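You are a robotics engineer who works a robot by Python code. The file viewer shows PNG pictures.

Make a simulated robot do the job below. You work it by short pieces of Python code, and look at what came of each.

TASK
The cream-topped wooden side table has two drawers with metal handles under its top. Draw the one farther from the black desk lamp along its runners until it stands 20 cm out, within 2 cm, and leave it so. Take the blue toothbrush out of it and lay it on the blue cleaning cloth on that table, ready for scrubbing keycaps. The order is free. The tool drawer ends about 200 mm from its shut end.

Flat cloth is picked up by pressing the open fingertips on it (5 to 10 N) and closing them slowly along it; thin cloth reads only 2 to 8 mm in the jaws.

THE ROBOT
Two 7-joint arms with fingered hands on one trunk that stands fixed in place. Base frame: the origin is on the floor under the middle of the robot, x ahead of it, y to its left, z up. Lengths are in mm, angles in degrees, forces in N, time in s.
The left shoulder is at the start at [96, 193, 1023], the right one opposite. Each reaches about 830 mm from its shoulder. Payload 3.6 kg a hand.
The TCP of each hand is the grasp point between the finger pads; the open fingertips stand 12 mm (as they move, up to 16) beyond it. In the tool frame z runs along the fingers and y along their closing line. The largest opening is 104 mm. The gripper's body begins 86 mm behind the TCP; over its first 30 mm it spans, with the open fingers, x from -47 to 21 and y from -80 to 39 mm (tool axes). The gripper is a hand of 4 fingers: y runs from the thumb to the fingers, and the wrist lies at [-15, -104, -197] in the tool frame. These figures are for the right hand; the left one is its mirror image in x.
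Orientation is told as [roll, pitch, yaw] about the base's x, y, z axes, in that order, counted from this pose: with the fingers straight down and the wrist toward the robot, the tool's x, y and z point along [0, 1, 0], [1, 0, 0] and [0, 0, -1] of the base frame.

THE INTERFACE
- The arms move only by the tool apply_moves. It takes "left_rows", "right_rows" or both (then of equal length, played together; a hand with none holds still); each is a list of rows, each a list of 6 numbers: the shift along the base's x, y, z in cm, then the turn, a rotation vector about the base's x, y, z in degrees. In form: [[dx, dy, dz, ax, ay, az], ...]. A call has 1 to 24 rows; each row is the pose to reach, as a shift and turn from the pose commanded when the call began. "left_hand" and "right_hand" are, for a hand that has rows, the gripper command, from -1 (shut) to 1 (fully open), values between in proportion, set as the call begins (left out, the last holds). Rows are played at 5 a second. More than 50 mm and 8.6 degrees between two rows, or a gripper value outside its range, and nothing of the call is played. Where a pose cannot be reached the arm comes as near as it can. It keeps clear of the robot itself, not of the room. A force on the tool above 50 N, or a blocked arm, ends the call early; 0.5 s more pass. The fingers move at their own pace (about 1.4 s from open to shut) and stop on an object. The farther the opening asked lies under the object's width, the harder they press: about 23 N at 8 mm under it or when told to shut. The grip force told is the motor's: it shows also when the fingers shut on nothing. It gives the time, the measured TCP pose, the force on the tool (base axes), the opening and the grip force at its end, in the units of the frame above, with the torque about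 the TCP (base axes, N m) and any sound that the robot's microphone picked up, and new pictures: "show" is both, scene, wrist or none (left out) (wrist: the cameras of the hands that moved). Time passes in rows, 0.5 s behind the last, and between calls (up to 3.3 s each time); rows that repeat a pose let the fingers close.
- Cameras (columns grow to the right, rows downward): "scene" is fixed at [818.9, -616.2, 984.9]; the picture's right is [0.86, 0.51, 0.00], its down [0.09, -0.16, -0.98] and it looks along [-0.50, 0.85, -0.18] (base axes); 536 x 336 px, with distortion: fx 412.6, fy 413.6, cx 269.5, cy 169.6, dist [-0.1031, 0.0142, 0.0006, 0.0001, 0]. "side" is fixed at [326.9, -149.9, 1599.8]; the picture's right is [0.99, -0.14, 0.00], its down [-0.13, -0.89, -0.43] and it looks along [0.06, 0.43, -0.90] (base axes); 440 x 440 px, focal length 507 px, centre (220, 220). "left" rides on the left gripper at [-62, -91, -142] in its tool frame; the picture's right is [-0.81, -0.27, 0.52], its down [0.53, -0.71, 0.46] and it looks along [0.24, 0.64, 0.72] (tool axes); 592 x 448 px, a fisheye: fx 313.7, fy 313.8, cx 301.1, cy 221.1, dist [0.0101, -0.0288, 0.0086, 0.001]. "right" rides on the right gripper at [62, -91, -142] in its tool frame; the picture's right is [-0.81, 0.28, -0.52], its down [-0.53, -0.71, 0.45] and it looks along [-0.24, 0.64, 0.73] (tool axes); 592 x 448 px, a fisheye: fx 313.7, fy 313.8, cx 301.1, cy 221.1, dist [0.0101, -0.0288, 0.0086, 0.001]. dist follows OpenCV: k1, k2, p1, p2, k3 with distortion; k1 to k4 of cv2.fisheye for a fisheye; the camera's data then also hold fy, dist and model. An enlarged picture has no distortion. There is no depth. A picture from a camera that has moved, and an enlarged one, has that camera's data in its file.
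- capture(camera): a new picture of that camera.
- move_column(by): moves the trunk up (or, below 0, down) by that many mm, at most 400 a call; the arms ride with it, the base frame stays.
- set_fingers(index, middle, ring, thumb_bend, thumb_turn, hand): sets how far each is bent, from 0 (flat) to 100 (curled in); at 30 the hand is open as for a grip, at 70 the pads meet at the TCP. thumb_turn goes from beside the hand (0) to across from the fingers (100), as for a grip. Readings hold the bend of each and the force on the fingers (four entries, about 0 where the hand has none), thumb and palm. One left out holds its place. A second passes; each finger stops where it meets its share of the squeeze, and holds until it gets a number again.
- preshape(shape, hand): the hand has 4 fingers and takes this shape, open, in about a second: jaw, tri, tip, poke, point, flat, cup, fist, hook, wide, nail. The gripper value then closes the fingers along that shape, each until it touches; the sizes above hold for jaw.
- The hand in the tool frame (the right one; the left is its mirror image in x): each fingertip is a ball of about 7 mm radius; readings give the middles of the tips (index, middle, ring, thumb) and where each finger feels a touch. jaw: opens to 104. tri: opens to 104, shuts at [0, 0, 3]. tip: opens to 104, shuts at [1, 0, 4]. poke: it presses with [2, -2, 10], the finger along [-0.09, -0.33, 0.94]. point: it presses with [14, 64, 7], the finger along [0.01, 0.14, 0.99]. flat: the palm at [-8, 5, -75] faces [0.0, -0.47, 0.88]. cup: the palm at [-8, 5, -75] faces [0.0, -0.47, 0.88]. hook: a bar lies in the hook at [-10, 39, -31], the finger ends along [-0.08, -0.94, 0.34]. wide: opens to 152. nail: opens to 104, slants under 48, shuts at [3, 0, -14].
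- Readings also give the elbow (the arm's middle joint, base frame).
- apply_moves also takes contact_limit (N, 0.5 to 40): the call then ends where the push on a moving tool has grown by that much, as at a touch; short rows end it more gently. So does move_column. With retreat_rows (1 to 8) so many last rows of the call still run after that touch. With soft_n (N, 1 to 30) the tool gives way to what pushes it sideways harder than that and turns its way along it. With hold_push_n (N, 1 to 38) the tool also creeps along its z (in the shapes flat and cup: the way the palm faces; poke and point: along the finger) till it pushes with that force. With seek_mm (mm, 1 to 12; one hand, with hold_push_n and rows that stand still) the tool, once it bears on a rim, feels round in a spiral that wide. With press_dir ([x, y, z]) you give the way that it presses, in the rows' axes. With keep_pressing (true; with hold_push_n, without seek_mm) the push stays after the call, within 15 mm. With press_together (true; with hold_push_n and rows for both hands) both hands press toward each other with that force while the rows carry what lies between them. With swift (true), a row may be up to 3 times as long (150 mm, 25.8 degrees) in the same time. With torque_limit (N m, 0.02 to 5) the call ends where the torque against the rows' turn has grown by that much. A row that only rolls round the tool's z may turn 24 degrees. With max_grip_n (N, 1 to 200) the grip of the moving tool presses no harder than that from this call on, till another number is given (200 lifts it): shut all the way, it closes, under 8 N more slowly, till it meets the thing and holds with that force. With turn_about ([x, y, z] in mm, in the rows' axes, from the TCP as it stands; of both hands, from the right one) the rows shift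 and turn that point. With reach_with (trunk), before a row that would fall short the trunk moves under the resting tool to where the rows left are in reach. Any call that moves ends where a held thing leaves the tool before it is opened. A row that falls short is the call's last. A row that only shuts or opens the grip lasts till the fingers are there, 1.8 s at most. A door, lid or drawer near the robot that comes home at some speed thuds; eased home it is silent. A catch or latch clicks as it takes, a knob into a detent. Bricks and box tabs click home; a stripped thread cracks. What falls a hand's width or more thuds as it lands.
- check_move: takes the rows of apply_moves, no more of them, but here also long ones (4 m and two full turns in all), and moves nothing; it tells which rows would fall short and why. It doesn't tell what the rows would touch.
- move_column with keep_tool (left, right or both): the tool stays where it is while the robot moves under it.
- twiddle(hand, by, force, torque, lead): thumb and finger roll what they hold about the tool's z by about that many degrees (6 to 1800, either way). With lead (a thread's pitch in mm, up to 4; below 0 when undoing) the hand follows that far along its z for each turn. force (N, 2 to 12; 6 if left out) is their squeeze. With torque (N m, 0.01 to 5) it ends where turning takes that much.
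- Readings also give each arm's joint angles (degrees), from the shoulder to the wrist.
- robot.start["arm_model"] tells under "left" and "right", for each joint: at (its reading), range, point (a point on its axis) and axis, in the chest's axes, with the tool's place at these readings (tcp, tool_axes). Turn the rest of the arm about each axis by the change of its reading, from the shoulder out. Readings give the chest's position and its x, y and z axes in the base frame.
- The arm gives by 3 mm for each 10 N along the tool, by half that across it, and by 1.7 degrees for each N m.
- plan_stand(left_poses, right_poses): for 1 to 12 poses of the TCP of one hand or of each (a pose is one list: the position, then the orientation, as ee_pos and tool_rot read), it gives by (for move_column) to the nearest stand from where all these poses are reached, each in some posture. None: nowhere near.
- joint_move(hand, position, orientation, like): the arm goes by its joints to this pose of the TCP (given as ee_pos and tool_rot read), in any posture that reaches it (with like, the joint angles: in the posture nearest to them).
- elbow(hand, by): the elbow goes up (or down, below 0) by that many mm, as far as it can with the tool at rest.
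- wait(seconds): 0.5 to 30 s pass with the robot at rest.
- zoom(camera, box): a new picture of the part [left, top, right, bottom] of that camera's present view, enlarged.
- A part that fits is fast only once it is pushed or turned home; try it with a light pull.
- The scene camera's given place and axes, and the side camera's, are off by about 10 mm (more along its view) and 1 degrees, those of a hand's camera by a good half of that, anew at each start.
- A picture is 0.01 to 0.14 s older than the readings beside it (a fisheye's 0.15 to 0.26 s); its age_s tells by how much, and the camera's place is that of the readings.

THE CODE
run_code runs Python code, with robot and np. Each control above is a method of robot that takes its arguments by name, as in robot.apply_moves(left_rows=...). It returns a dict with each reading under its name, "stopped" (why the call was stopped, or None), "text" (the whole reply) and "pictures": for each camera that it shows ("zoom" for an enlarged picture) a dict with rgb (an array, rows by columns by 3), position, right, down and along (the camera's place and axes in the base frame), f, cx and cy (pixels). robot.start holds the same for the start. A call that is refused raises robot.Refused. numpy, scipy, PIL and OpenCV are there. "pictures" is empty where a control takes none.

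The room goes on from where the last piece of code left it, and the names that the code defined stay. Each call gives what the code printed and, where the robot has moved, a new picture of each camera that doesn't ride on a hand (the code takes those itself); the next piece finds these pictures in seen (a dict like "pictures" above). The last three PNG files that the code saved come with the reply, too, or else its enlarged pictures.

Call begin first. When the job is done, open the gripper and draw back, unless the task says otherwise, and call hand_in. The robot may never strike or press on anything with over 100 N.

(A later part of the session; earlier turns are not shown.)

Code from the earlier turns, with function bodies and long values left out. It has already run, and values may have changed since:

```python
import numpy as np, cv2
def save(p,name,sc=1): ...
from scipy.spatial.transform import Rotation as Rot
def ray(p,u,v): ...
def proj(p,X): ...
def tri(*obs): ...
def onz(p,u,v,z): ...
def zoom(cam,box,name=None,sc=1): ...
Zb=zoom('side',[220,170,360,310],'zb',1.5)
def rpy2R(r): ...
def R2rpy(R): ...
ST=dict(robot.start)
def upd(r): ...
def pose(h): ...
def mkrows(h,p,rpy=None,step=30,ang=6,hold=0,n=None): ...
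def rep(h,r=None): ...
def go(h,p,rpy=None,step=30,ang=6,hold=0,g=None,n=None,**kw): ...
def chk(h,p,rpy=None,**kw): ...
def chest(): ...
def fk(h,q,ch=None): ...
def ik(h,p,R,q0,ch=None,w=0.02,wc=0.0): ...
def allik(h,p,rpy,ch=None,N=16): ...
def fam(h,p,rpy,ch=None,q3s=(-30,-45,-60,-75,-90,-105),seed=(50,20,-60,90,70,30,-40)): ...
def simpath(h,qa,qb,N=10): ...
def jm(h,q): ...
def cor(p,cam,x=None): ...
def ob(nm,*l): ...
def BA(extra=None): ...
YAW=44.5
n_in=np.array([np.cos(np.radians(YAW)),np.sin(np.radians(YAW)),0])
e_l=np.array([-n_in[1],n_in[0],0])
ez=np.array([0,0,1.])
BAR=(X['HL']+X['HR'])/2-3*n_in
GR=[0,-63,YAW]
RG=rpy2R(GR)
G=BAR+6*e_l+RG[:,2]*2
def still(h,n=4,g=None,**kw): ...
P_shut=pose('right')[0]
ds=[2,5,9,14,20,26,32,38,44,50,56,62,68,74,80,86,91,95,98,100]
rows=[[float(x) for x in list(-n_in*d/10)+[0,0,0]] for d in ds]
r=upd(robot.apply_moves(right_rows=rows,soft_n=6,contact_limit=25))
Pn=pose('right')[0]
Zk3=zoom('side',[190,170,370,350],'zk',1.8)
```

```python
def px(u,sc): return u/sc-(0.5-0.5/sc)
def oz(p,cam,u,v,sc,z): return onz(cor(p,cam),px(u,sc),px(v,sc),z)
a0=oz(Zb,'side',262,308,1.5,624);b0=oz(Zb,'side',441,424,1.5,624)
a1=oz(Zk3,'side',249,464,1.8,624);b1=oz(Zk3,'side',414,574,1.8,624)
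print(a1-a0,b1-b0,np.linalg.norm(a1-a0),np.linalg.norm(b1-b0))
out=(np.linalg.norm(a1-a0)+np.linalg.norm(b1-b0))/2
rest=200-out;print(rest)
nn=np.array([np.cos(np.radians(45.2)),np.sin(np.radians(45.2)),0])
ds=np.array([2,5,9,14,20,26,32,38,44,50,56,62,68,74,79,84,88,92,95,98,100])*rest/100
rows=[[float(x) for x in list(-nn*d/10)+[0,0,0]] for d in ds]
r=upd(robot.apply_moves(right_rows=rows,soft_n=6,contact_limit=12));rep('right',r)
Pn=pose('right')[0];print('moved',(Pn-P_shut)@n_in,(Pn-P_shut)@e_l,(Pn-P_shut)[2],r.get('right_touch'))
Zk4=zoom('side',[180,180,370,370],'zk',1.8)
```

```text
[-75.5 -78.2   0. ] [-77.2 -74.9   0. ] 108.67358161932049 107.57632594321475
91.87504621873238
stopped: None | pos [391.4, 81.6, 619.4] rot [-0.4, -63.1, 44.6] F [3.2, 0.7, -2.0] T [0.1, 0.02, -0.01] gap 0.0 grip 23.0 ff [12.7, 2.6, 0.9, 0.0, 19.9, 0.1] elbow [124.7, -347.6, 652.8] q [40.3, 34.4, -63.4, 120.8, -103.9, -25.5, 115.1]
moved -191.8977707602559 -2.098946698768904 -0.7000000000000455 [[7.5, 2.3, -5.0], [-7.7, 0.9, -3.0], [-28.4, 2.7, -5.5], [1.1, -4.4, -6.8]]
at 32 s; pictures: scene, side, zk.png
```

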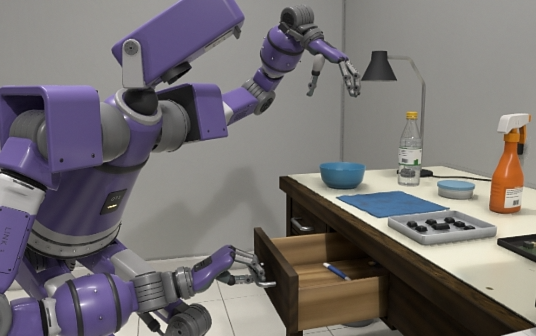

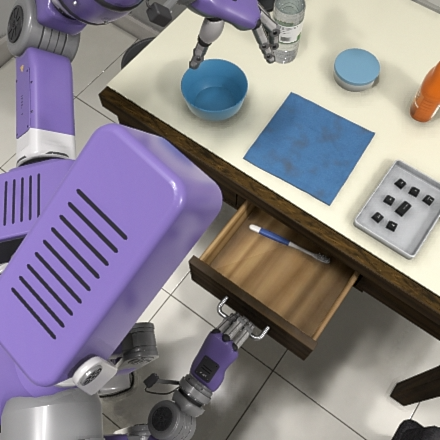

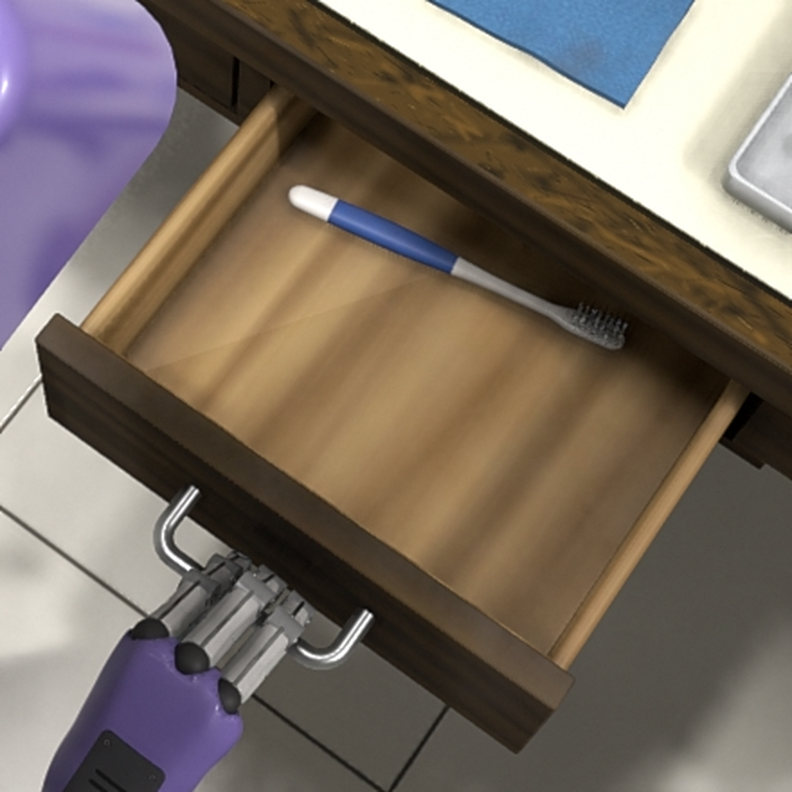

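```python
a1=oz(Zk4,'side',164,548,1.8,624);b1=oz(Zk4,'side',325,659,1.8,624)
print(a1-a0,b1-b0,np.linalg.norm(a1-a0),np.linalg.norm(b1-b0))
Zs=zoom('scene',[245,215,405,335],'zs',1.8)
Zt=zoom('side',[240,195,340,295],'zt',1.8)
Zu=zoom('left',[430,170,592,350],'zu',1.5)
```

```text
[-141.2 -143.6    0. ] [-141.9 -140.5    0. ] 201.3946885093742 199.66960570369562
at 32 s; pictures: zs.png, zt.png, zu.png
```

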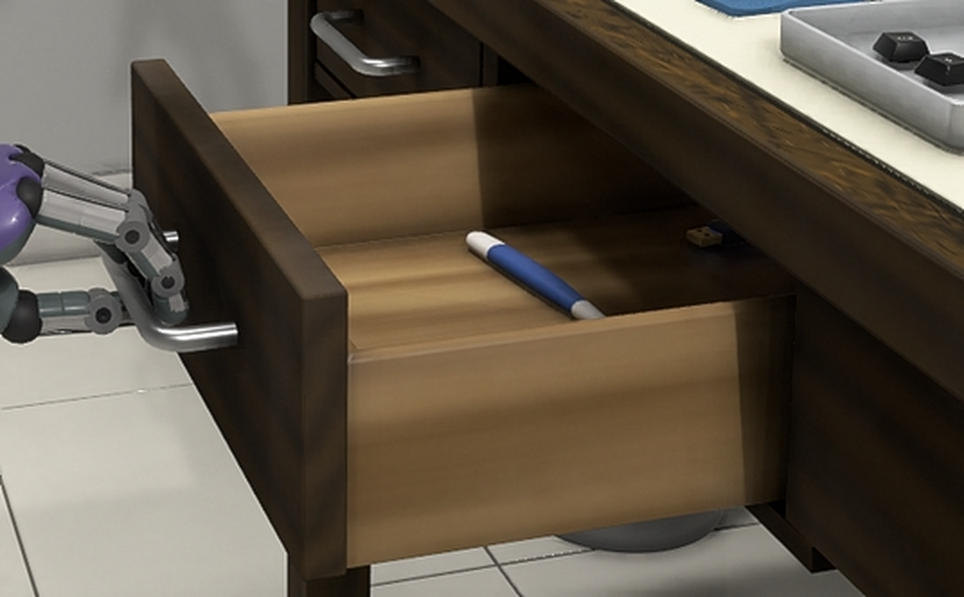

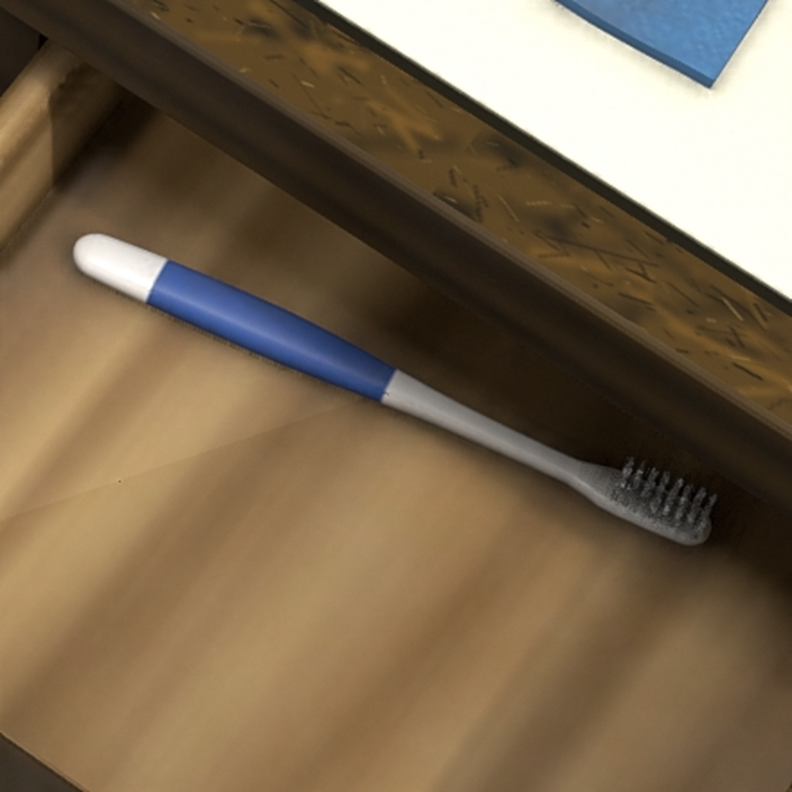

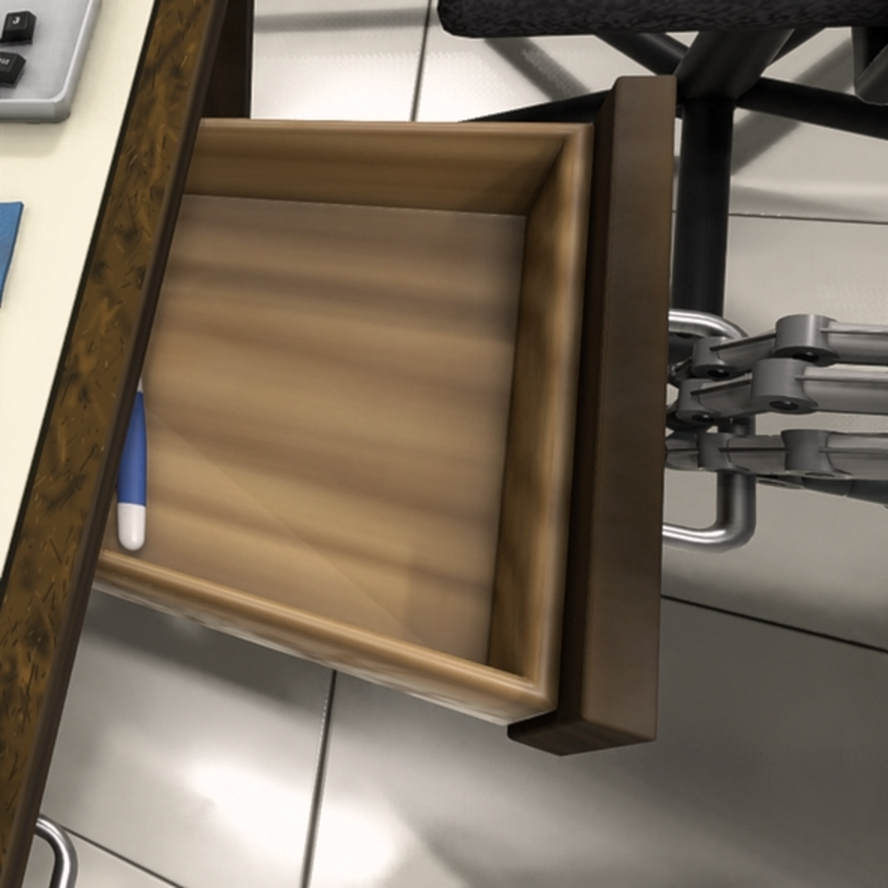

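```python
ob('Btail',(Zs,'scene',470,236,1.8,2.5),(Zt,'side',77,251,1.8,3),(Zu,'left',131,547,1.5,2.5))
ob('Bb1',(Zs,'scene',495,251,1.8,3),(Zt,'side',157,279,1.8,3),(Zu,'left',131,504,1.5,2.5))
ob('Bb2',(Zs,'scene',580,308,1.8,3),(Zt,'side',390,385,1.8,3),(Zu,'left',137,391,1.5,4))
ob('FTR',(Zs,'scene',302,295,1.8,3),(Zk4,'side',555,712,1.8,2),(Zu,'left',673,77,1.5,3))
ob('FTRb',(Zs,'scene',346,291,1.8,3),(Zk4,'side',574,677,1.8,2),(Zu,'left',618,77,1.5,3))
ob('FTL',(Zs,'scene',132,62,1.8,3),(Zk4,'side',37,341,1.8,2),(Zu,'left',657,739,1.5,3))
ob('FTLb',(Zs,'scene',163,59,1.8,3),(Zk4,'side',57,313,1.8,2),(Zu,'left',583,722,1.5,3))
ob('HL2',(Zk4,'side',164,548,1.8,3),(Zu,'left',736,533,1.5,4))
ex=lambda X:np.array([X['HL'][2]-X['HR'][2],X['HL'][2]-X['HL2'][2],X['DLL'][2]-X['DLR'][2],X['C1'][2]-X['C2'][2],X['C3'][2]-X['C2'][2],X['C4'][2]-X['C2'][2],X['FTL'][2]-X['FTR'][2]])/1.0
X=BA(ex)
YAW=45.0
n_in=np.array([np.cos(np.radians(YAW)),np.sin(np.radians(YAW)),0]);e_l=np.array([-n_in[1],n_in[0],0])
def nlz(v): return np.array([v@n_in,v@e_l,v[2]])
def W(n,l,z): return n*n_in+l*e_l+z*ez
for k,v in X.items(): print(k,v,nlz(v))
zb=X['Bb1'][2]
print('head',nlz(oz(Zt,'side',706,533,1.8,zb-3)),'neck',nlz(oz(Zt,'side',575,473,1.8,zb-2)))
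print('width',np.linalg.norm(oz(Zt,'side',148,301,1.8,zb)-oz(Zt,'side',167,260,1.8,zb)),np.linalg.norm(oz(Zt,'side',262,353,1.8,zb)-oz(Zt,'side',280,309,1.8,zb)),np.linalg.norm(oz(Zt,'side',383,400,1.8,zb)-oz(Zt,'side',397,370,1.8,zb)))
print('edge top (left cam)',[nlz(oz(Zu,'left',u,v,1.5,728)) for u,v in [(226,0),(150,330),(40,815)]])
print('edge top (side)',[nlz(oz(Zt,'side',u,v,1.8,728)) for u,v in [(120,0),(430,205),(790,440)]])
print('edge low (side)',[nlz(oz(Zt,'side',u,v,1.8,686)) for u,v in [(0,10),(400,262),(790,505)]])
print('floor', [nlz(oz(Zu,'left',u,v,1.5,zb-6)) for u,v in [(527,215),(185,196)]],[nlz(oz(Zs,'scene',u,v,1.8,zb-6)) for u,v in [(320,247),(690,207),(700,240)]])
print('wall top',[nlz(oz(Zu,'left',u,v,1.5,660)) for u,v in [(568,137),(530,680),(105,552)]],[nlz(oz(Zs,'scene',u,v,1.8,660)) for u,v in [(352,360),(212,113)]])
```

```text
scene [6.59, 1.38, 7.49, 0.59, 0.51, -0.17]
side [-0.78, 2.47, -3.27, -0.33, -0.06, 0.42]
left [-2.16, -6.06, -1.05, 0.47, 0.23, -0.43]
right [3.22, 3.52, -7.28, -0.12, -0.39, -0.19]
rms 0.6826556921009844 [('HL', 'left', [-4.4, 0.6]), ('HR', 'side', [-0.4, 2.1]), ('HR', 'left', [-0.6, -2.3])]
Bb1 [475.5 283.3 581. ] [ 536.5 -135.9  581. ]
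Bb2 [533.  242.4 580.2] [ 548.4 -205.5  580.2]
Btail [455.3 296.2 579.6] [ 531.4 -112.6  579.6]
C1 [728.2 397.8 731.8] [ 796.2 -233.6  731.8]
C2 [595.2 248.  731.8] [ 596.2 -245.4  731.8]
C3 [450.  377.5 731.8] [585.2 -51.3 731.8]
C4 [580.4 525.  732.1] [781.6 -39.1 732.1]
DLL [453.4 338.1 566.2] [559.6 -81.5 566.2]
DLR [653.4 131.3 566.1] [ 554.8 -369.2  566.1]
FTL [312.6 196.8 677.2] [360.2 -81.9 677.2]
FTLb [323.4 210.  676.1] [377.1 -80.2 676.1]
FTR [513.3  -4.9 677.3] [ 359.5 -366.4  677.3]
FTRb [524.7   7.9 677.4] [ 376.6 -365.5  677.4]
HL [498.9 248.5 623.9] [ 528.5 -177.1  623.9]
HL2 [358.9 105.  623.9] [ 328.  -179.5  623.9]
HR [564.8 179.8 624. ] [ 526.5 -272.2  624. ]
cap [578.8 634.6 940. ] [858.   39.5 940. ]
spot [828.4 -11.7 728.9] [ 577.4 -594.   728.9]
head [ 563.7 -297.7  578. ] neck [ 557.1 -260.   579. ]
width 13.706033386388832 14.34879657486428 9.912261628060126
edge top (left cam) [array([ 528.2, -381.2,  728. ]), array([ 528.4, -184. ,  728. ]), array([528.1,  28.2, 728. ])]
edge top (side) [array([ 533.1, -115.1,  728. ]), array([ 531.5, -206.8,  728. ]), array([ 530.4, -307.5,  728. ])]
edge low (side) [array([532.2, -81.2, 686. ]), array([ 533.6, -203. ,  686. ]), array([ 535.4, -314.7,  686. ])]
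floor [array([ 386.8, -352.8,  575. ]), array([ 546.3, -350.9,  575. ])] [array([455.9, -95.4, 575. ]), array([666.6, -93.4, 575. ]), array([ 649.7, -135.4,  575. ])]
wall top [array([ 388.3, -345.4,  660. ]), array([388.1, -91.4, 660. ]), array([535.1, -90.6, 660. ])] [array([ 372.2, -384.7,  660. ]), array([ 392. , -118.5,  660. ])]
at 32 s; pictures: none, as the robot has not moved
```

```python
P_200=pose('right')[0].copy()
rows=[[float(x) for x in list(-n_in*d/10)+[0,0,0]] for d in np.linspace(10,100,10)]
print(robot.check_move(right_rows=rows)['text'])
Zv=zoom('scene',[60,150,300,336],'zv',1.6)
Zw=zoom('side',[60,240,300,440],'zw',1.8)
print('knee',tri((cor(seen['scene'],'scene'),190,312),(cor(seen['side'],'side'),140,340)))
```

```text
every row is in reach
right fingertips at the last pose, as now bent (base frame): [[317.0, 19.0, 623.0], [328.0, 4.0, 623.0], [340.0, -7.0, 629.0], [318.0, 11.0, 617.0]]
knee (array([178.3, 110.2, 457.8]), array([0.7, 0.7]))
at 32 s; pictures: scene, side, zv.png, zw.png
```

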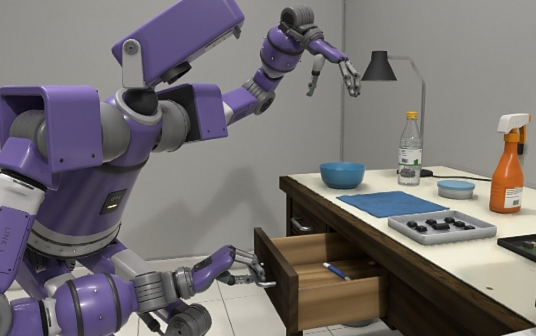

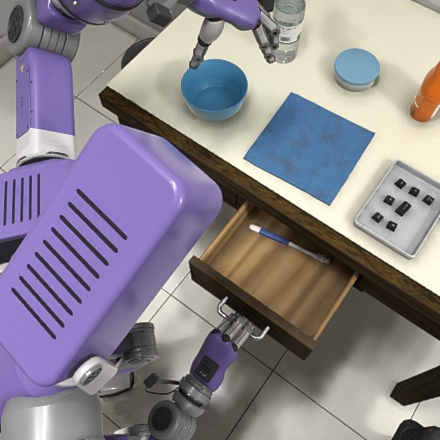

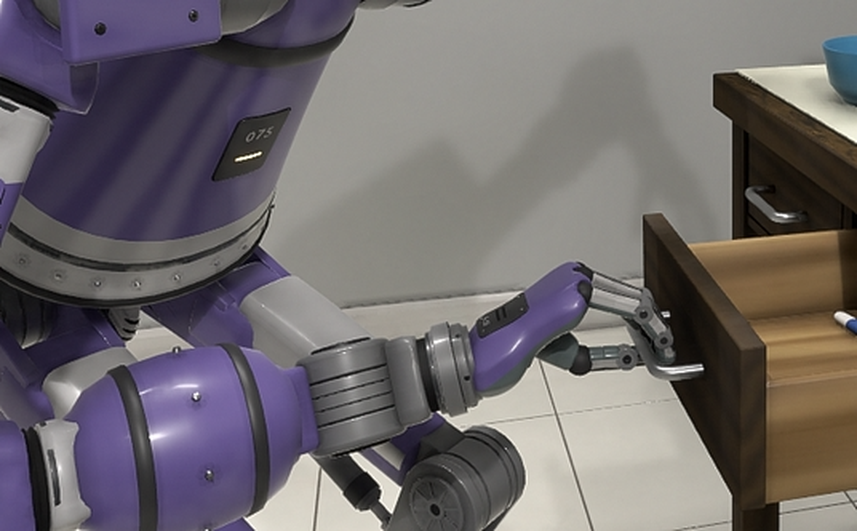

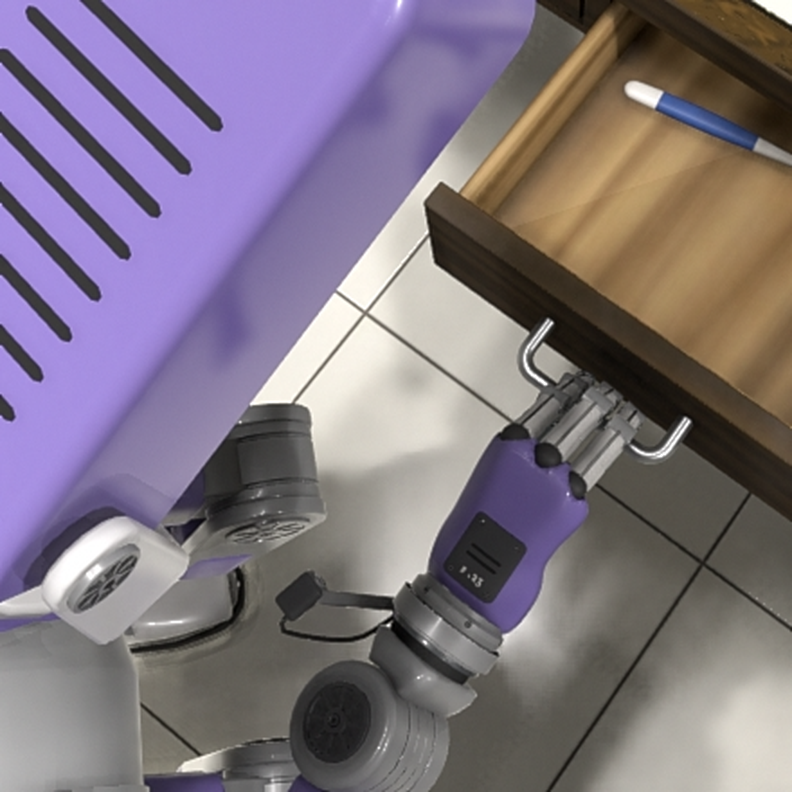

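```python
def pull(dist,lim=6,n=12):
    ds=dist*(1-np.cos(np.linspace(0,np.pi,n+1)[1:]))/2
    rows=[[float(x) for x in list(-n_in*d/10)+[0,0,0]] for d in ds]
    r=upd(robot.apply_moves(right_rows=rows,soft_n=6,contact_limit=lim));rep('right',r)
    Pn=pose('right')[0];print('from 200:',nlz(Pn-P_200),r.get('right_touch'),[ (k,v) for k,v in r.items() if 'sound' in k]);return r
r=pull(35)
Zs2=zoom('scene',[230,215,405,335],'zs',1.8)
```

```text
stopped: None | pos [366.5, 59.6, 619.3] rot [-0.4, -63.1, 44.7] F [3.8, 0.5, -1.5] T [0.06, 0.0, 0.03] gap 0.0 grip 23.1 ff [12.6, 2.7, 1.0, 0.0, 20.4, 0.0] elbow [117.0, -374.9, 666.9] q [38.2, 40.4, -65.5, 124.1, -108.2, -29.5, 119.0]
from 200: [-33.2   2.1  -0.1] [[6.8, 1.7, -4.3], [-7.8, 0.0, -2.5], [-28.4, 2.9, -6.8], [1.9, -4.2, -5.9]] []
at 35 s; pictures: scene, side, zs.png
```

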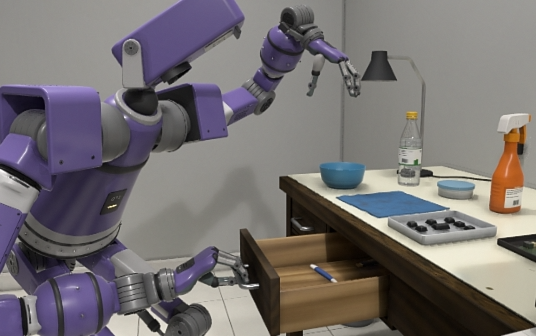

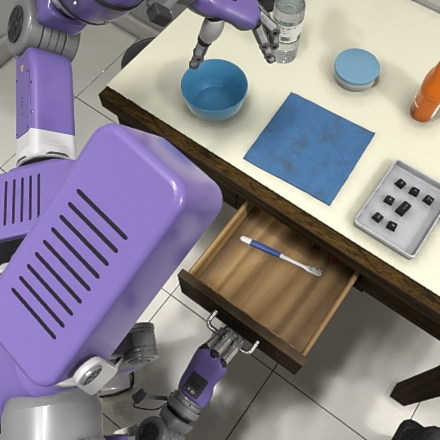

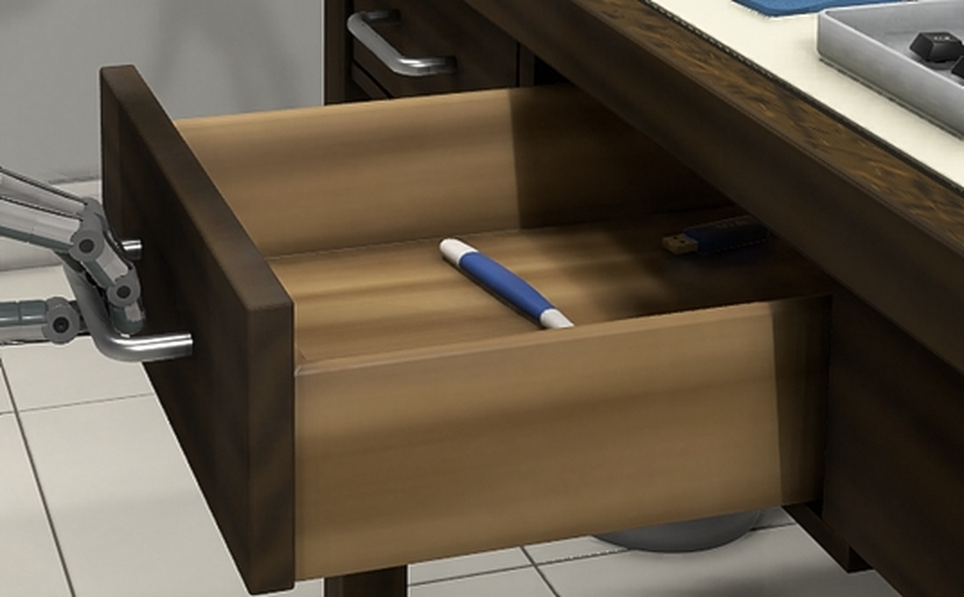

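```python
r=pull(45,n=14)
Zs2=zoom('scene',[220,215,405,335],'zs',1.8)
Zk5=zoom('side',[160,190,370,400],'zk',1.8)
```

```text
stopped: None | pos [335.0, 26.2, 618.8] rot [-0.4, -63.1, 44.7] F [4.4, -0.3, -1.2] T [0.06, 0.01, 0.0] gap 0.0 grip 22.3 ff [12.6, 0.1, 0.7, 0.0, 20.5, 0.0] elbow [107.6, -406.2, 696.1] q [35.3, 48.3, -68.6, 127.5, -114.3, -35.7, 123.8]
from 200: [-79.1   0.7  -0.6] [[7.2, 2.6, -4.9], None, [-27.9, 2.5, -5.8], [0.9, -4.7, -6.1]] []
at 38 s; pictures: scene, side, zs.png, zk.png
```

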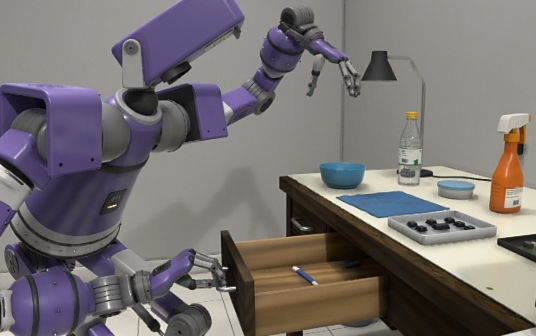

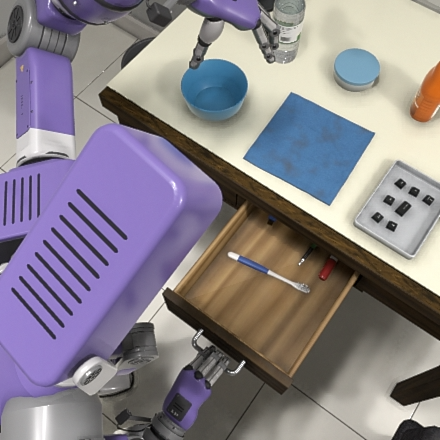

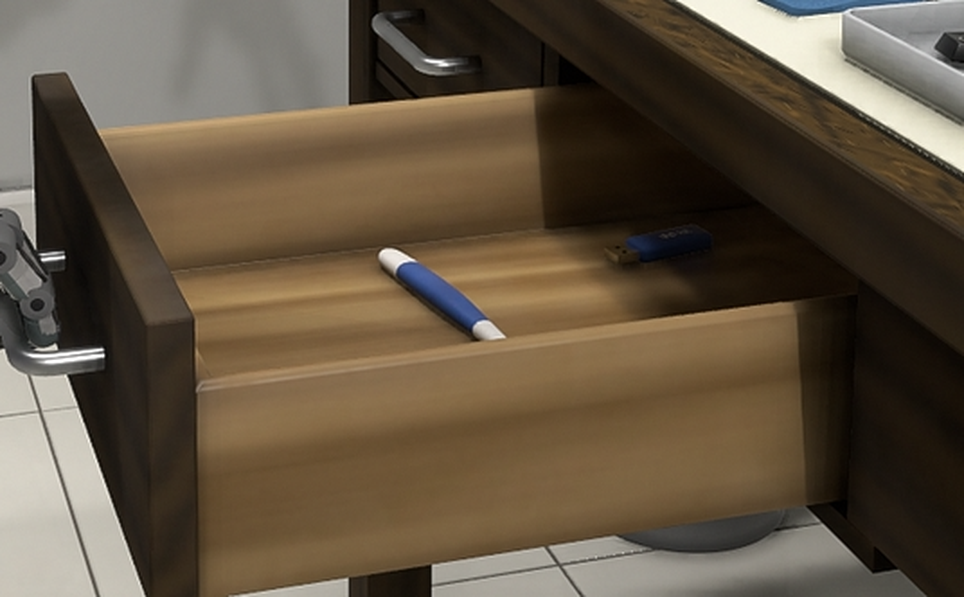

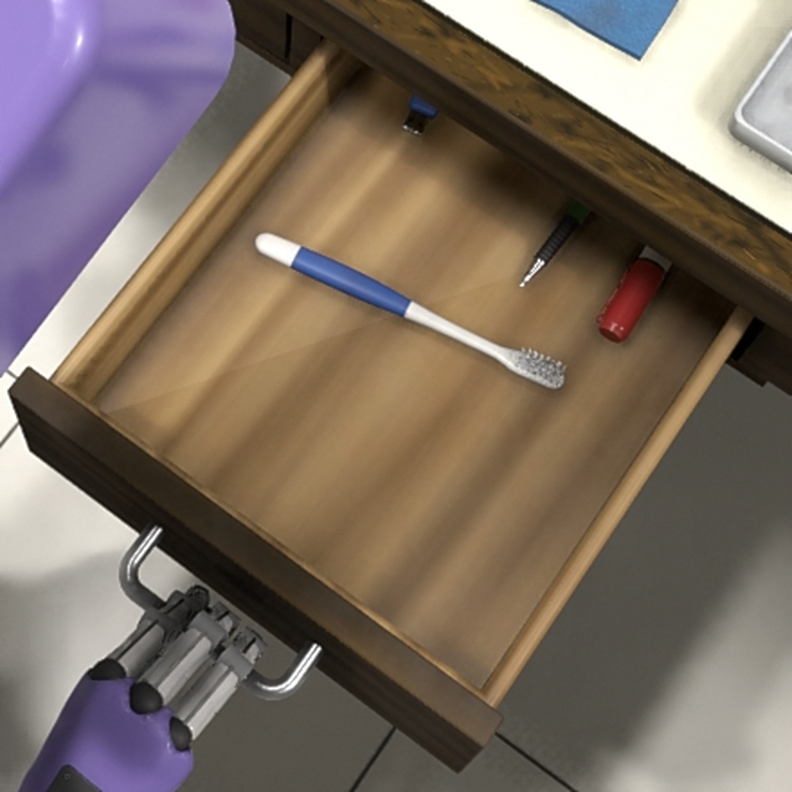

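```python
print(ST['chest position'],ST['left_joint angles'])
tail=oz(Zk5,'side',257,241,1.8,580);b1=oz(Zk5,'side',295,256,1.8,581);b2=oz(Zk5,'side',409,309,1.8,580);head=oz(Zk5,'side',563,381,1.8,578)
print([nlz(v) for v in (tail,b1,b2,head)])
ax=(b2-tail);ax[2]=0;ax/=np.linalg.norm(ax);byaw=np.degrees(np.arctan2(ax[1],ax[0]))+90;print(byaw,np.linalg.norm(head-tail))
GP=tail+ax*72;GP[2]=585;print(GP,nlz(GP))
CC=np.mean([X[k] for k in('C1','C2','C3','C4')],0);print('cloth',CC)
for P_,rp in [(GP,[0,0,byaw]),(GP,[0,-8,byaw]),(GP+[0,0,200],[0,0,byaw]),(CC+[0,20,10],[0,0,5])]:
    print(P_,rp,robot.plan_stand(left_poses=[list(P_)+rp])['text']);allik('left',P_,rp,N=10)
```

```text
[106.4, 0.3, 936.4] [52.3, 98.9, 39.0, 108.0, 101.5, -98.9, 23.8]
[array([ 450.2, -112.2,  580. ]), array([ 455.4, -135.3,  581. ]), array([ 467.9, -205.3,  580. ]), array([ 484.3, -297.4,  578. ])]
55.72514295659718 188.32854525990533
[457.2 198.5 585. ] [ 463.6 -183.   585. ]
cloth [588.4 387.1 731.9]
[457.2 198.5 585. ] [0, 0, np.float64(55.72514295659718)] by: 0.0
  q [ -43.   141.1   52.7  129.7 -127.7   94.7  -25.9] err 0.0 margin 6 elbow [379.1 370.9 927.7]
  q [ 124.    44.5 -112.3  129.7   46.4 -103.8  146.3] err 0.0 margin 11 elbow [358.7 392.4 878.3]
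  q [  41.8  -10.1  -10.   129.7  -44.8 -105.8   41.6] err 0.0 margin 9 elbow [148.9 133.4 616.6]
  q [ 132.1   41.5 -121.7  129.7 -129.9   98.5  -28.9] err 0.0 margin 14 elbow [371.5 380.9 908.2]
[457.2 198.5 585. ] [0, -8, np.float64(55.72514295659718)] by: 0.0
  q [  38.1   -7.9  -15.9  129.4  -51.5 -100.8   46.9] err 0.0 margin 14 elbow [128.5 141.9 614. ]
  q [ 135.8   32.3 -129.9  129.4 -129.2  101.8  -19. ] err 0.0 margin 13 elbow [397.6 340.7 922.6]
[457.2 198.5 785. ] [0, 0, np.float64(55.72514295659718)] by: 0.0
  q [ -5.7 137.8  57.6 135.8 -93.4  96.4 -40.3] err 0.0 margin 8 elbow [ 314.8  384.4 1078.1]
  q [ -6.1 137.6  58.  135.8  86.5 -96.8 139.7] err 0.0 margin 8 elbow [ 315.3  385.1 1076.6]
  q [ 157.6   47.4 -104.1  135.8   81.9 -110.1  138.3] err 0.0 margin 5 elbow [ 333.6  403.2 1017.1]
  q [ 158.    47.3 -104.5  135.8  -98.   109.8  -41.6] err 0.0 margin 5 elbow [ 333.3  403.  1018.4]
[588.4 407.1 741.9] [0, 0, 5] by: 0.0
  q [104.9  77.9 -55.6 101.9  68.8 -65.9  29.5] err 0.0 margin 42 elbow [208.1 492.9 897.1]
  q [ 12.4 147.  -14.6 101.9 -11.8   6.1 160. ] err 0.2 margin 0 elbow [ 272.9  369.  1133.2]
  q [144.3 -16.2 101.2 101.9 117.4  75.3  93.1] err 0.0 margin 7 elbow [422.9 133.3 983.3]
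  q [ 119.7   79.3  -73.   101.9 -109.2   62.7 -149.2] err 0.0 margin 23 elbow [206.5 494.3 913.2]
  q [ 90.9  74.8 -38.  101.9  65.9 -70.4  27.5] err 0.0 margin 42 elbow [211.3 489.2 875.1]
  q [116.8 -14.1  69.7 101.9 -41.8 -98.1 -69.4] err 0.0 margin 9 elbow [422.4 143.7 851.9]
  q [  11.3  113.6   17.2  101.9  -95.2   38.9 -142.6] err 0.0 margin 29 elbow [ 213.2  475.2 1023.1]
  q [ 79.3  68.1 -20.1 101.9  60.9 -77.7  23.6] err 0.0 margin 37 elbow [219.4 478.5 839.4]
  q [ 105.8   78.   -56.6  101.9 -111.1   65.7 -150.4] err 0.0 margin 22 elbow [207.9 493.  898.2]
at 38 s; pictures: scene, side
```

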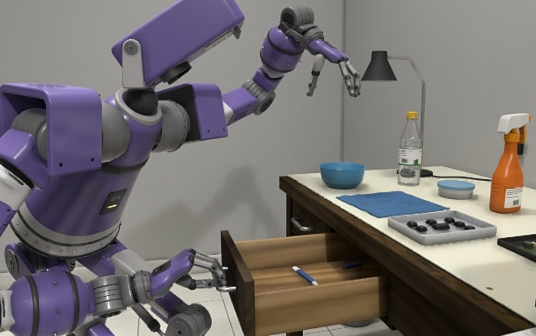

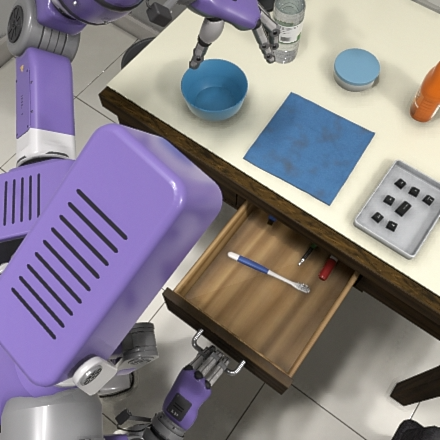

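```python
ch0=(np.array(robot.start['chest position'],float),np.array(robot.start['chest axes'],float).T)
def track(h,poses,q0,ch=None,n=4,wc=3):
    q=np.array(q0,float);prev=None
    for P_,rp in poses:
        P_=np.array(P_,float);R_=rpy2R(rp)
        if prev is None: prev=fk(h,q,ch)[:2]
        rv=Rot.from_matrix(R_@prev[1].T).as_rotvec();worst=99;we=0
        for s_ in np.linspace(0,1,n+1)[1:]:
            q,e,mg=ik(h,prev[0]+(P_-prev[0])*s_,Rot.from_rotvec(rv*s_).as_matrix()@prev[1],q,ch,w=0.01,wc=wc);worst=min(worst,mg);we=max(we,e)
        pts=fk(h,q,ch)[2]
        print(' ',P_,np.array(rp),'q',q,'err %.1f margin %.0f'%(we,worst),'elbow',pts[3],'wrist',pts[5]);prev=(P_,R_)
    return q
for nm,ch in (('now',None),('up',ch0)):
    print(nm,'right')
    track('right',[(W(200,-220,625),[0,-63,45]),(W(230,-220,780),[0,-45,45]),(GP+[0,0,190],[0,0,byaw]),(GP,[0,0,byaw]),(GP+[0,0,190],[0,0,byaw]),(CC+[0,0,50],[0,0,byaw]),(CC+[0,0,8],[0,0,byaw]),(CC+[0,0,8],[0,0,85])],ST['right_joint angles'],ch)
    print(nm,'left')
    track('left',[(W(480,-100,880),[0,0,20]),(GP+[0,0,190],[0,0,byaw]),(GP,[0,0,byaw]),(GP+[0,0,190],[0,0,byaw]),(CC+[0,0,50],[0,0,5]),(CC+[0,0,8],[0,0,5])],ST['left_joint angles'],ch,n=6)
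```

```text
now right
  [297.  -14.1 625. ] [  0 -63  45] q [  49.7   59.5  -92.7  130.9 -113.6  -52.4  123. ] err 0.0 margin 13 elbow [ 144.7 -446.2  740.9] wrist [ 149.8 -182.6  621.4]
  [318.2   7.1 780. ] [  0 -45  45] q [ 21.7  43.2 -38.2 144.  -42.3  -8.   60.2] err 119.7 margin 0 elbow [  59.5 -392.7  690.2] wrist [ 227.9 -157.9  708.5]
  [457.2 198.5 775. ] [ 0.   0.  55.7] q [130.    2.9 -79.3 103.7  64.5 -74.4  46.1] err 89.1 margin 0 elbow [ 434.3 -179.7  917.9] wrist [410.7 103.6 972.2]
  [457.2 198.5 585. ] [ 0.   0.  55.7] q [102.8   4.  -86.7  98.2  38.2 -65.5  40.5] err 0.0 margin 27 elbow [ 395.6 -185.3  771.8] wrist [410.7 103.6 782.2]
  [457.2 198.5 775. ] [ 0.   0.  55.7] q [130.1   3.  -79.3 103.7  64.5 -74.3  46.1] err 0.0 margin 26 elbow [ 434.3 -179.8  918.4] wrist [410.7 103.6 972.2]
  [588.4 387.1 781.9] [ 0.   0.  55.7] q [137.7 -23.  -90.   49.1  82.  -49.6  21.6] err 64.3 margin 0 elbow [395.6 -43.6 950.7] wrist [511.4 221.5 962.5]
  [588.4 387.1 739.9] [ 0.   0.  55.7] q [132.  -23.  -90.   49.4  76.  -48.1  22.3] err 64.0 margin 0 elbow [397.  -43.6 923. ] wrist [511.9 222.1 923.1]
  [588.4 387.1 739.9] [ 0  0 85] q [131.9 -23.  -90.   42.2 103.1 -47.3 -23.7] err 74.7 margin 0 elbow [397.  -43.6 922.9] wrist [544.3 205.6 922.9]
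now left
  [410.1 268.7 880. ] [ 0  0 20] q [ 53.9 117.5  19.3 142.8  94.9 -76.9  78.8] err 0.1 margin 1 elbow [ 116.7  465.3 1077.8] wrist [ 307.   247.1 1077.4]
  [457.2 198.5 775. ] [ 0.   0.  55.7] q [ -8.  137.6  58.  136.2  84.7 -96.8 140.9] err 1.6 margin 0 elbow [ 320.3  385.2 1069.9] wrist [386.1 120.7 972.3]
  [457.2 198.5 585. ] [ 0.   0.  55.7] q [-46.5 139.2  56.8 129.7  50.7 -97.5 151.9] err 0.1 margin 7 elbow [373.6 378.4 913.6] wrist [386.1 120.7 782.3]
  [457.2 198.5 775. ] [ 0.   0.  55.7] q [ -8.2 137.5  58.2 136.2  84.7 -96.9 140.8] err 0.1 margin 7 elbow [ 320.6  385.5 1069.2] wrist [386.1 120.7 972.3]
  [588.4 387.1 781.9] [0 0 5] q [  1.5 107.   40.9 103.6  81.2 -54.8  36.8] err 0.1 margin 9 elbow [209.2 485.6 992.1] wrist [483.1 393.  979.2]
  [588.4 387.1 739.9] [0 0 5] q [ -3.3 106.6  39.1 104.6  76.2 -49.4  40.3] err 0.0 margin 39 elbow [212.9 486.7 982. ] wrist [483.1 393.  937.2]
up right
  [297.  -14.1 625. ] [  0 -63  45] q [  53.2   48.7 -101.3  106.8 -115.8  -62.4  136. ] err 0.0 margin 21 elbow [ 154.2 -408.   803.1] wrist [ 149.8 -182.6  621.5]
  [318.2   7.1 780. ] [  0 -45  45] q [ 19.3  46.9 -45.1 144.  -40.1 -19.   56.6] err 36.5 margin 0 elbow [  46.4 -406.2  798.9] wrist [ 190.4 -155.1  803.3]
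  [457.2 198.5 775. ] [ 0.   0.  55.7] q [111.3   3.8 -83.6  98.7  52.3 -68.2  40.4] err 26.8 margin 0 elbow [ 398.  -184.   942.4] wrist [410.7 103.6 972.2]
  [457.2 198.5 585. ] [ 0.   0.  55.7] q [ 84.6   1.6 -83.8  80.8  31.4 -53.6  27.9] err 0.0 margin 25 elbow [ 329.2 -172.2  815.1] wrist [410.7 103.6 782.2]
  [457.2 198.5 775. ] [ 0.   0.  55.7] q [112.3   3.9 -84.6  98.7  52.8 -67.4  41.1] err 0.0 margin 26 elbow [ 399.2 -184.5  946.9] wrist [410.7 103.6 972.2]
  [588.4 387.1 781.9] [ 0.   0.  55.7] q [119.  -23.  -90.   45.3  70.7 -43.7  18.6] err 74.5 margin 0 elbow [368.5 -43.6 985.3] wrist [500.9 213.2 967.2]
  [588.4 387.1 739.9] [ 0.   0.  55.7] q [113.6 -23.  -90.   44.3  65.8 -41.4  18.4] err 77.6 margin 0 elbow [363.8 -43.6 959.8] wrist [498.4 210.7 928.3]
  [588.4 387.1 739.9] [ 0  0 85] q [114.7 -23.  -90.   38.   96.1 -41.5 -30.1] err 91.3 margin 0 elbow [365.  -43.6 965.2] wrist [526.6 194.1 930.9]
up left
  [410.1 268.7 880. ] [ 0  0 20] q [ 24.9 114.   19.1 144.   72.1 -70.7  89.2] err 13.3 margin 0 elbow [ 150.   473.9 1149.7] wrist [ 322.3  251.1 1082.8]
  [457.2 198.5 775. ] [ 0.   0.  55.7] q [-34.8 138.3  58.3 130.7  66.  -96.6 144.7] err 11.5 margin 0 elbow [ 336.6  381.8 1087.1] wrist [386.1 120.7 972.3]
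  [457.2 198.5 585. ] [ 0.   0.  55.7] q [-63.7 145.5  53.4 112.1  41.6 -87.5 151.8] err 0.1 margin 2 elbow [357.7 350.4 956.3] wrist [386.  120.8 782.4]
  [457.2 198.5 775. ] [ 0.   0.  55.7] q [-34.9 138.3  58.4 130.7  65.9 -96.7 144.7] err 0.1 margin 3 elbow [ 336.6  382.  1086.8] wrist [386.1 120.7 972.3]
  [588.4 387.1 781.9] [0 0 5] q [-18.2 113.9  35.9  97.8  73.5 -37.   45.9] err 0.0 margin 14 elbow [ 225.2  471.1 1084.8] wrist [483.1 392.9 979.2]
  [588.4 387.1 739.9] [0 0 5] q [-23.4 116.5  33.   96.1  67.4 -30.4  53.1] err 0.0 margin 30 elbow [ 240.5  464.8 1077.8] wrist [483.1 393.  937.2]
at 38 s; pictures: none, as the robot has not moved
```

```python
def rowsfor(h,poses):
    p0,R0_=pose(h)
    return [[float(x) for x in list((np.array(P_)-p0)/10)+list(Rot.from_matrix(rpy2R(rp)@R0_.T).as_rotvec(degrees=True))] for P_,rp in poses]
for rp in ([0,0,byaw],[-8,0,byaw],[-8,0,50],[-8,5,50],[-8,-6,50]):
    poses=[((500,330,900),[0,0,10]),((490,250,820),[0,0,30]),(GP+[0,0,190],rp),(GP+[0,0,100],rp),(GP,rp),(GP+[0,0,190],rp),(CC+[0,0,50],[0,0,5]),(CC+[0,0,8],[0,0,5])]
    print(rp,robot.check_move(left_rows=rowsfor('left',poses))['text'].split('\n')[0])
    track('left',poses[:5],ST['left_joint angles'],n=4)
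```

```text
[0, 0, np.float64(55.72514295659718)] every row is in reach
  [500. 330. 900.] [ 0  0 10] q [ 41.1 112.9  22.5 120.1  93.  -70.4  49.9] err 0.0 margin 24 elbow [ 150.3  475.9 1054.4] wrist [ 394.6  326.7 1097.3]
  [490. 250. 820.] [ 0  0 30] q [ 11.6 122.2  43.4 134.4  78.  -80.3  98.8] err 0.0 margin 10 elbow [ 232.3  446.3 1070.1] wrist [ 392.2  210.8 1017.3]
  [457.2 198.5 775. ] [ 0.   0.  55.7] q [ -8.1 137.5  58.  136.2  84.7 -96.8 140.8] err 0.1 margin 7 elbow [ 320.4  385.3 1069.7] wrist [386.1 120.7 972.3]
  [457.2 198.5 685. ] [ 0.   0.  55.7] q [-27.4 137.5  58.1 136.5  68.  -98.5 148.5] err 0.1 margin 7 elbow [357.5 385.6 995.5] wrist [386.1 120.7 882.3]
  [457.2 198.5 585. ] [ 0.   0.  55.7] q [-46.5 139.2  56.8 129.7  50.7 -97.5 151.9] err 0.1 margin 8 elbow [373.6 378.5 913.6] wrist [386.1 120.7 782.3]
[-8, 0, np.float64(55.72514295659718)] every row is in reach
  [500. 330. 900.] [ 0  0 10] q [ 41.1 112.9  22.5 120.1  93.  -70.4  49.9] err 0.0 margin 24 elbow [ 150.3  475.9 1054.4] wrist [ 394.6  326.7 1097.3]
  [490. 250. 820.] [ 0  0 30] q [ 11.6 122.2  43.4 134.4  78.  -80.3  98.8] err 0.0 margin 10 elbow [ 232.3  446.3 1070.1] wrist [ 392.2  210.8 1017.3]
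  [457.2 198.5 775. ] [-8.   0.  55.7] q [ -6.4 133.4  56.6 141.7  78.7 -94.  146.5] err 0.1 margin 2 elbow [ 305.6  402.7 1065.1] wrist [363.6 136.1 968.3]
  [457.2 198.5 685. ] [-8.   0.  55.7] q [-28.3 133.1  57.5 141.7  59.7 -97.4 153.6] err 0.1 margin 1 elbow [344.1 403.9 986.3] wrist [363.6 136.1 878.3]
  [457.2 198.5 585. ] [-8.   0.  55.7] q [-47.9 135.3  55.5 134.3  41.3 -96.2 157.2] err 0.1 margin 3 elbow [359.8 395.5 906.8] wrist [363.5 136.1 778.3]
[-8, 0, 50] every row is in reach
  [500. 330. 900.] [ 0  0 10] q [ 41.1 112.9  22.5 120.1  93.  -70.4  49.9] err 0.0 margin 24 elbow [ 150.3  475.9 1054.4] wrist [ 394.6  326.7 1097.3]
  [490. 250. 820.] [ 0  0 30] q [ 11.6 122.2  43.4 134.4  78.  -80.3  98.8] err 0.0 margin 10 elbow [ 232.3  446.3 1070.1] wrist [ 392.2  210.8 1017.3]
  [457.2 198.5 775. ] [-8  0 50] q [ -5.3 131.   55.6 143.3  75.7 -91.6 140.9] err 0.1 margin 1 elbow [ 296.2  412.6 1062. ] wrist [357.9 145.7 968.3]
  [457.2 198.5 685. ] [-8  0 50] q [-27.4 130.7  56.2 143.3  56.  -94.9 148.1] err 0.8 margin 0 elbow [334.8 413.5 986. ] wrist [357.9 145.7 878.3]
  [457.2 198.5 585. ] [-8  0 50] q [-46.9 133.4  53.5 135.7  37.4 -93.3 152.5] err 0.1 margin 2 elbow [353.1 403.3 910.3] wrist [357.8 145.7 778.3]
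[-8, 5, 50] every row is in reach
  [500. 330. 900.] [ 0  0 10] q [ 41.1 112.9  22.5 120.1  93.  -70.4  49.9] err 0.0 margin 24 elbow [ 150.3  475.9 1054.4] wrist [ 394.6  326.7 1097.3]
  [490. 250. 820.] [ 0  0 30] q [ 11.6 122.2  43.4 134.4  78.  -80.3  98.8] err 0.0 margin 10 elbow [ 232.3  446.3 1070.1] wrist [ 392.2  210.8 1017.3]
  [457.2 198.5 775. ] [-8  5 50] q [ -3.4 128.3  54.3 141.1  79.2 -87.6 136.4] err 0.1 margin 3 elbow [ 284.2  423.  1059.8] wrist [368.9 158.9 976.7]
  [457.2 198.5 685. ] [-8  5 50] q [-25.1 127.6  55.7 141.8  59.6 -89.4 144. ] err 0.1 margin 2 elbow [320.7 425.2 989.4] wrist [368.9 158.9 886.7]
  [457.2 198.5 585. ] [-8  5 50] q [-44.2 130.7  53.  134.9  41.  -86.8 149.6] err 0.1 margin 3 elbow [342.9 414.4 920.3] wrist [368.9 158.9 786.6]
[-8, -6, 50] left hand would fall short: row 3, 4, 5, 6, 7 (row 3: joint 4 at its end (1 is at the shoulder); short by 18.0 mm and 5.0 degrees; another posture of the arm reaches the last pose; with reach_with the robot looks for a place from which the rows are in reach)
  [500. 330. 900.] [ 0  0 10] q [ 41.1 112.9  22.5 120.1  93.  -70.4  49.9] err 0.0 margin 24 elbow [ 150.3  475.9 1054.4] wrist [ 394.6  326.7 1097.3]
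  [490. 250. 820.] [ 0  0 30] q [ 11.6 122.2  43.4 134.4  78.  -80.3  98.8] err 0.0 margin 10 elbow [ 232.3  446.3 1070.1] wrist [ 392.2  210.8 1017.3]
  [457.2 198.5 775. ] [-8 -6 50] q [ -8.1 135.2  57.  144.   72.7 -96.7 145.3] err 5.9 margin 0 elbow [ 314.6  395.4 1063.8] wrist [351.9 128.5 958.1]
  [457.2 198.5 685. ] [-8 -6 50] q [ -30.3  135.2   56.3  144.    52.5 -101.6  152.5] err 7.7 margin 0 elbow [353.2 395.7 980.2] wrist [347.9 129.7 866.2]
  [457.2 198.5 585. ] [-8 -6 50] q [ -50.1  137.    53.7  135.9   33.5 -101.1  155.4] err 0.2 margin 1 elbow [364.7 388.4 896.8] wrist [345.2 130.7 766.3]
at 38 s; pictures: scene, side
```

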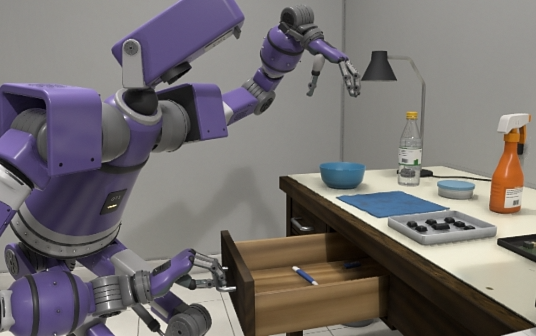

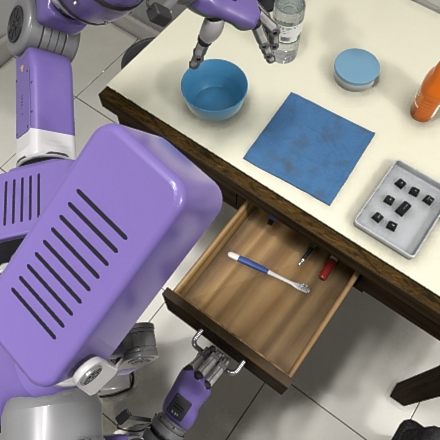

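```python
r=upd(robot.preshape(shape='tri',hand='left'));print(r['left_fingertips'],r['left_finger_gap'])
r=go('left',(500,330,900),[0,0,10],g=-0.3,step=20)
r=go('left',(485,245,830),[0,0,30],step=15,ang=4)
r=go('left',GP+[0,0,195],[0,0,byaw],step=12,ang=3,hold=1);print(r['left_fingertips']);rep('right')
L1=robot.capture(camera='left')['pictures']['left'];save(L1,'l1',1.6)
```

```text
[[-8.9, 58.1, 3.2], [8.4, 58.8, 4.0], [25.1, -6.7, -50.1], [-0.5, -59.6, 1.6]] 102.0
stopped: None | pos [501.3, 330.6, 899.9] rot [0.4, 0.0, 10.2] F [0.5, 0.2, -0.5] T [0.02, -0.01, 0.02] gap 36.5 grip 0.0 ff [0.0, 0.1, 0.0, 0.0, 0.1, 0.0] elbow [159.6, 483.9, 1034.8] q [34.9, 108.8, 31.3, 120.2, 90.1, -75.7, 50.4]
stopped: None | pos [483.6, 245.6, 830.9] rot [-0.5, -0.1, 29.9] F [0.5, 0.1, -0.3] T [0.0, -0.05, 0.01] gap 36.5 grip 0.1 ff [0.0, 0.0, 0.0, 0.0, 0.1, 0.1] elbow [215.9, 431.0, 1109.0] q [21.6, 127.8, 33.6, 135.5, 82.0, -73.2, 100.4]
stopped: None | pos [456.1, 198.5, 778.9] rot [0.2, 0.0, 55.9] F [0.0, 0.2, -0.5] T [0.0, 0.0, -0.02] gap 36.5 grip 0.1 ff [0.0, 0.0, 0.0, 0.1, 0.0, 0.0] elbow [307.7, 365.6, 1108.7] q [0.6, 142.4, 48.7, 136.0, 88.1, -88.6, 141.1]
[[-8.0, 24.9, 4.1], [8.4, 24.9, 4.6], [25.3, -7.0, -55.6], [-0.2, -25.5, 3.7]]
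stopped: None | pos [334.7, 26.0, 618.7] rot [-0.3, -63.1, 44.6] F [4.0, -0.2, -0.7] T [0.08, 0.02, -0.01] gap 0.0 grip 22.8 ff [13.0, 0.0, 0.8, 0.0, 20.7, 0.1] elbow [107.3, -406.9, 696.0] q [35.3, 48.3, -68.8, 127.2, -114.5, -35.9, 124.0]
at 45 s; pictures: scene, side, l1.png
```

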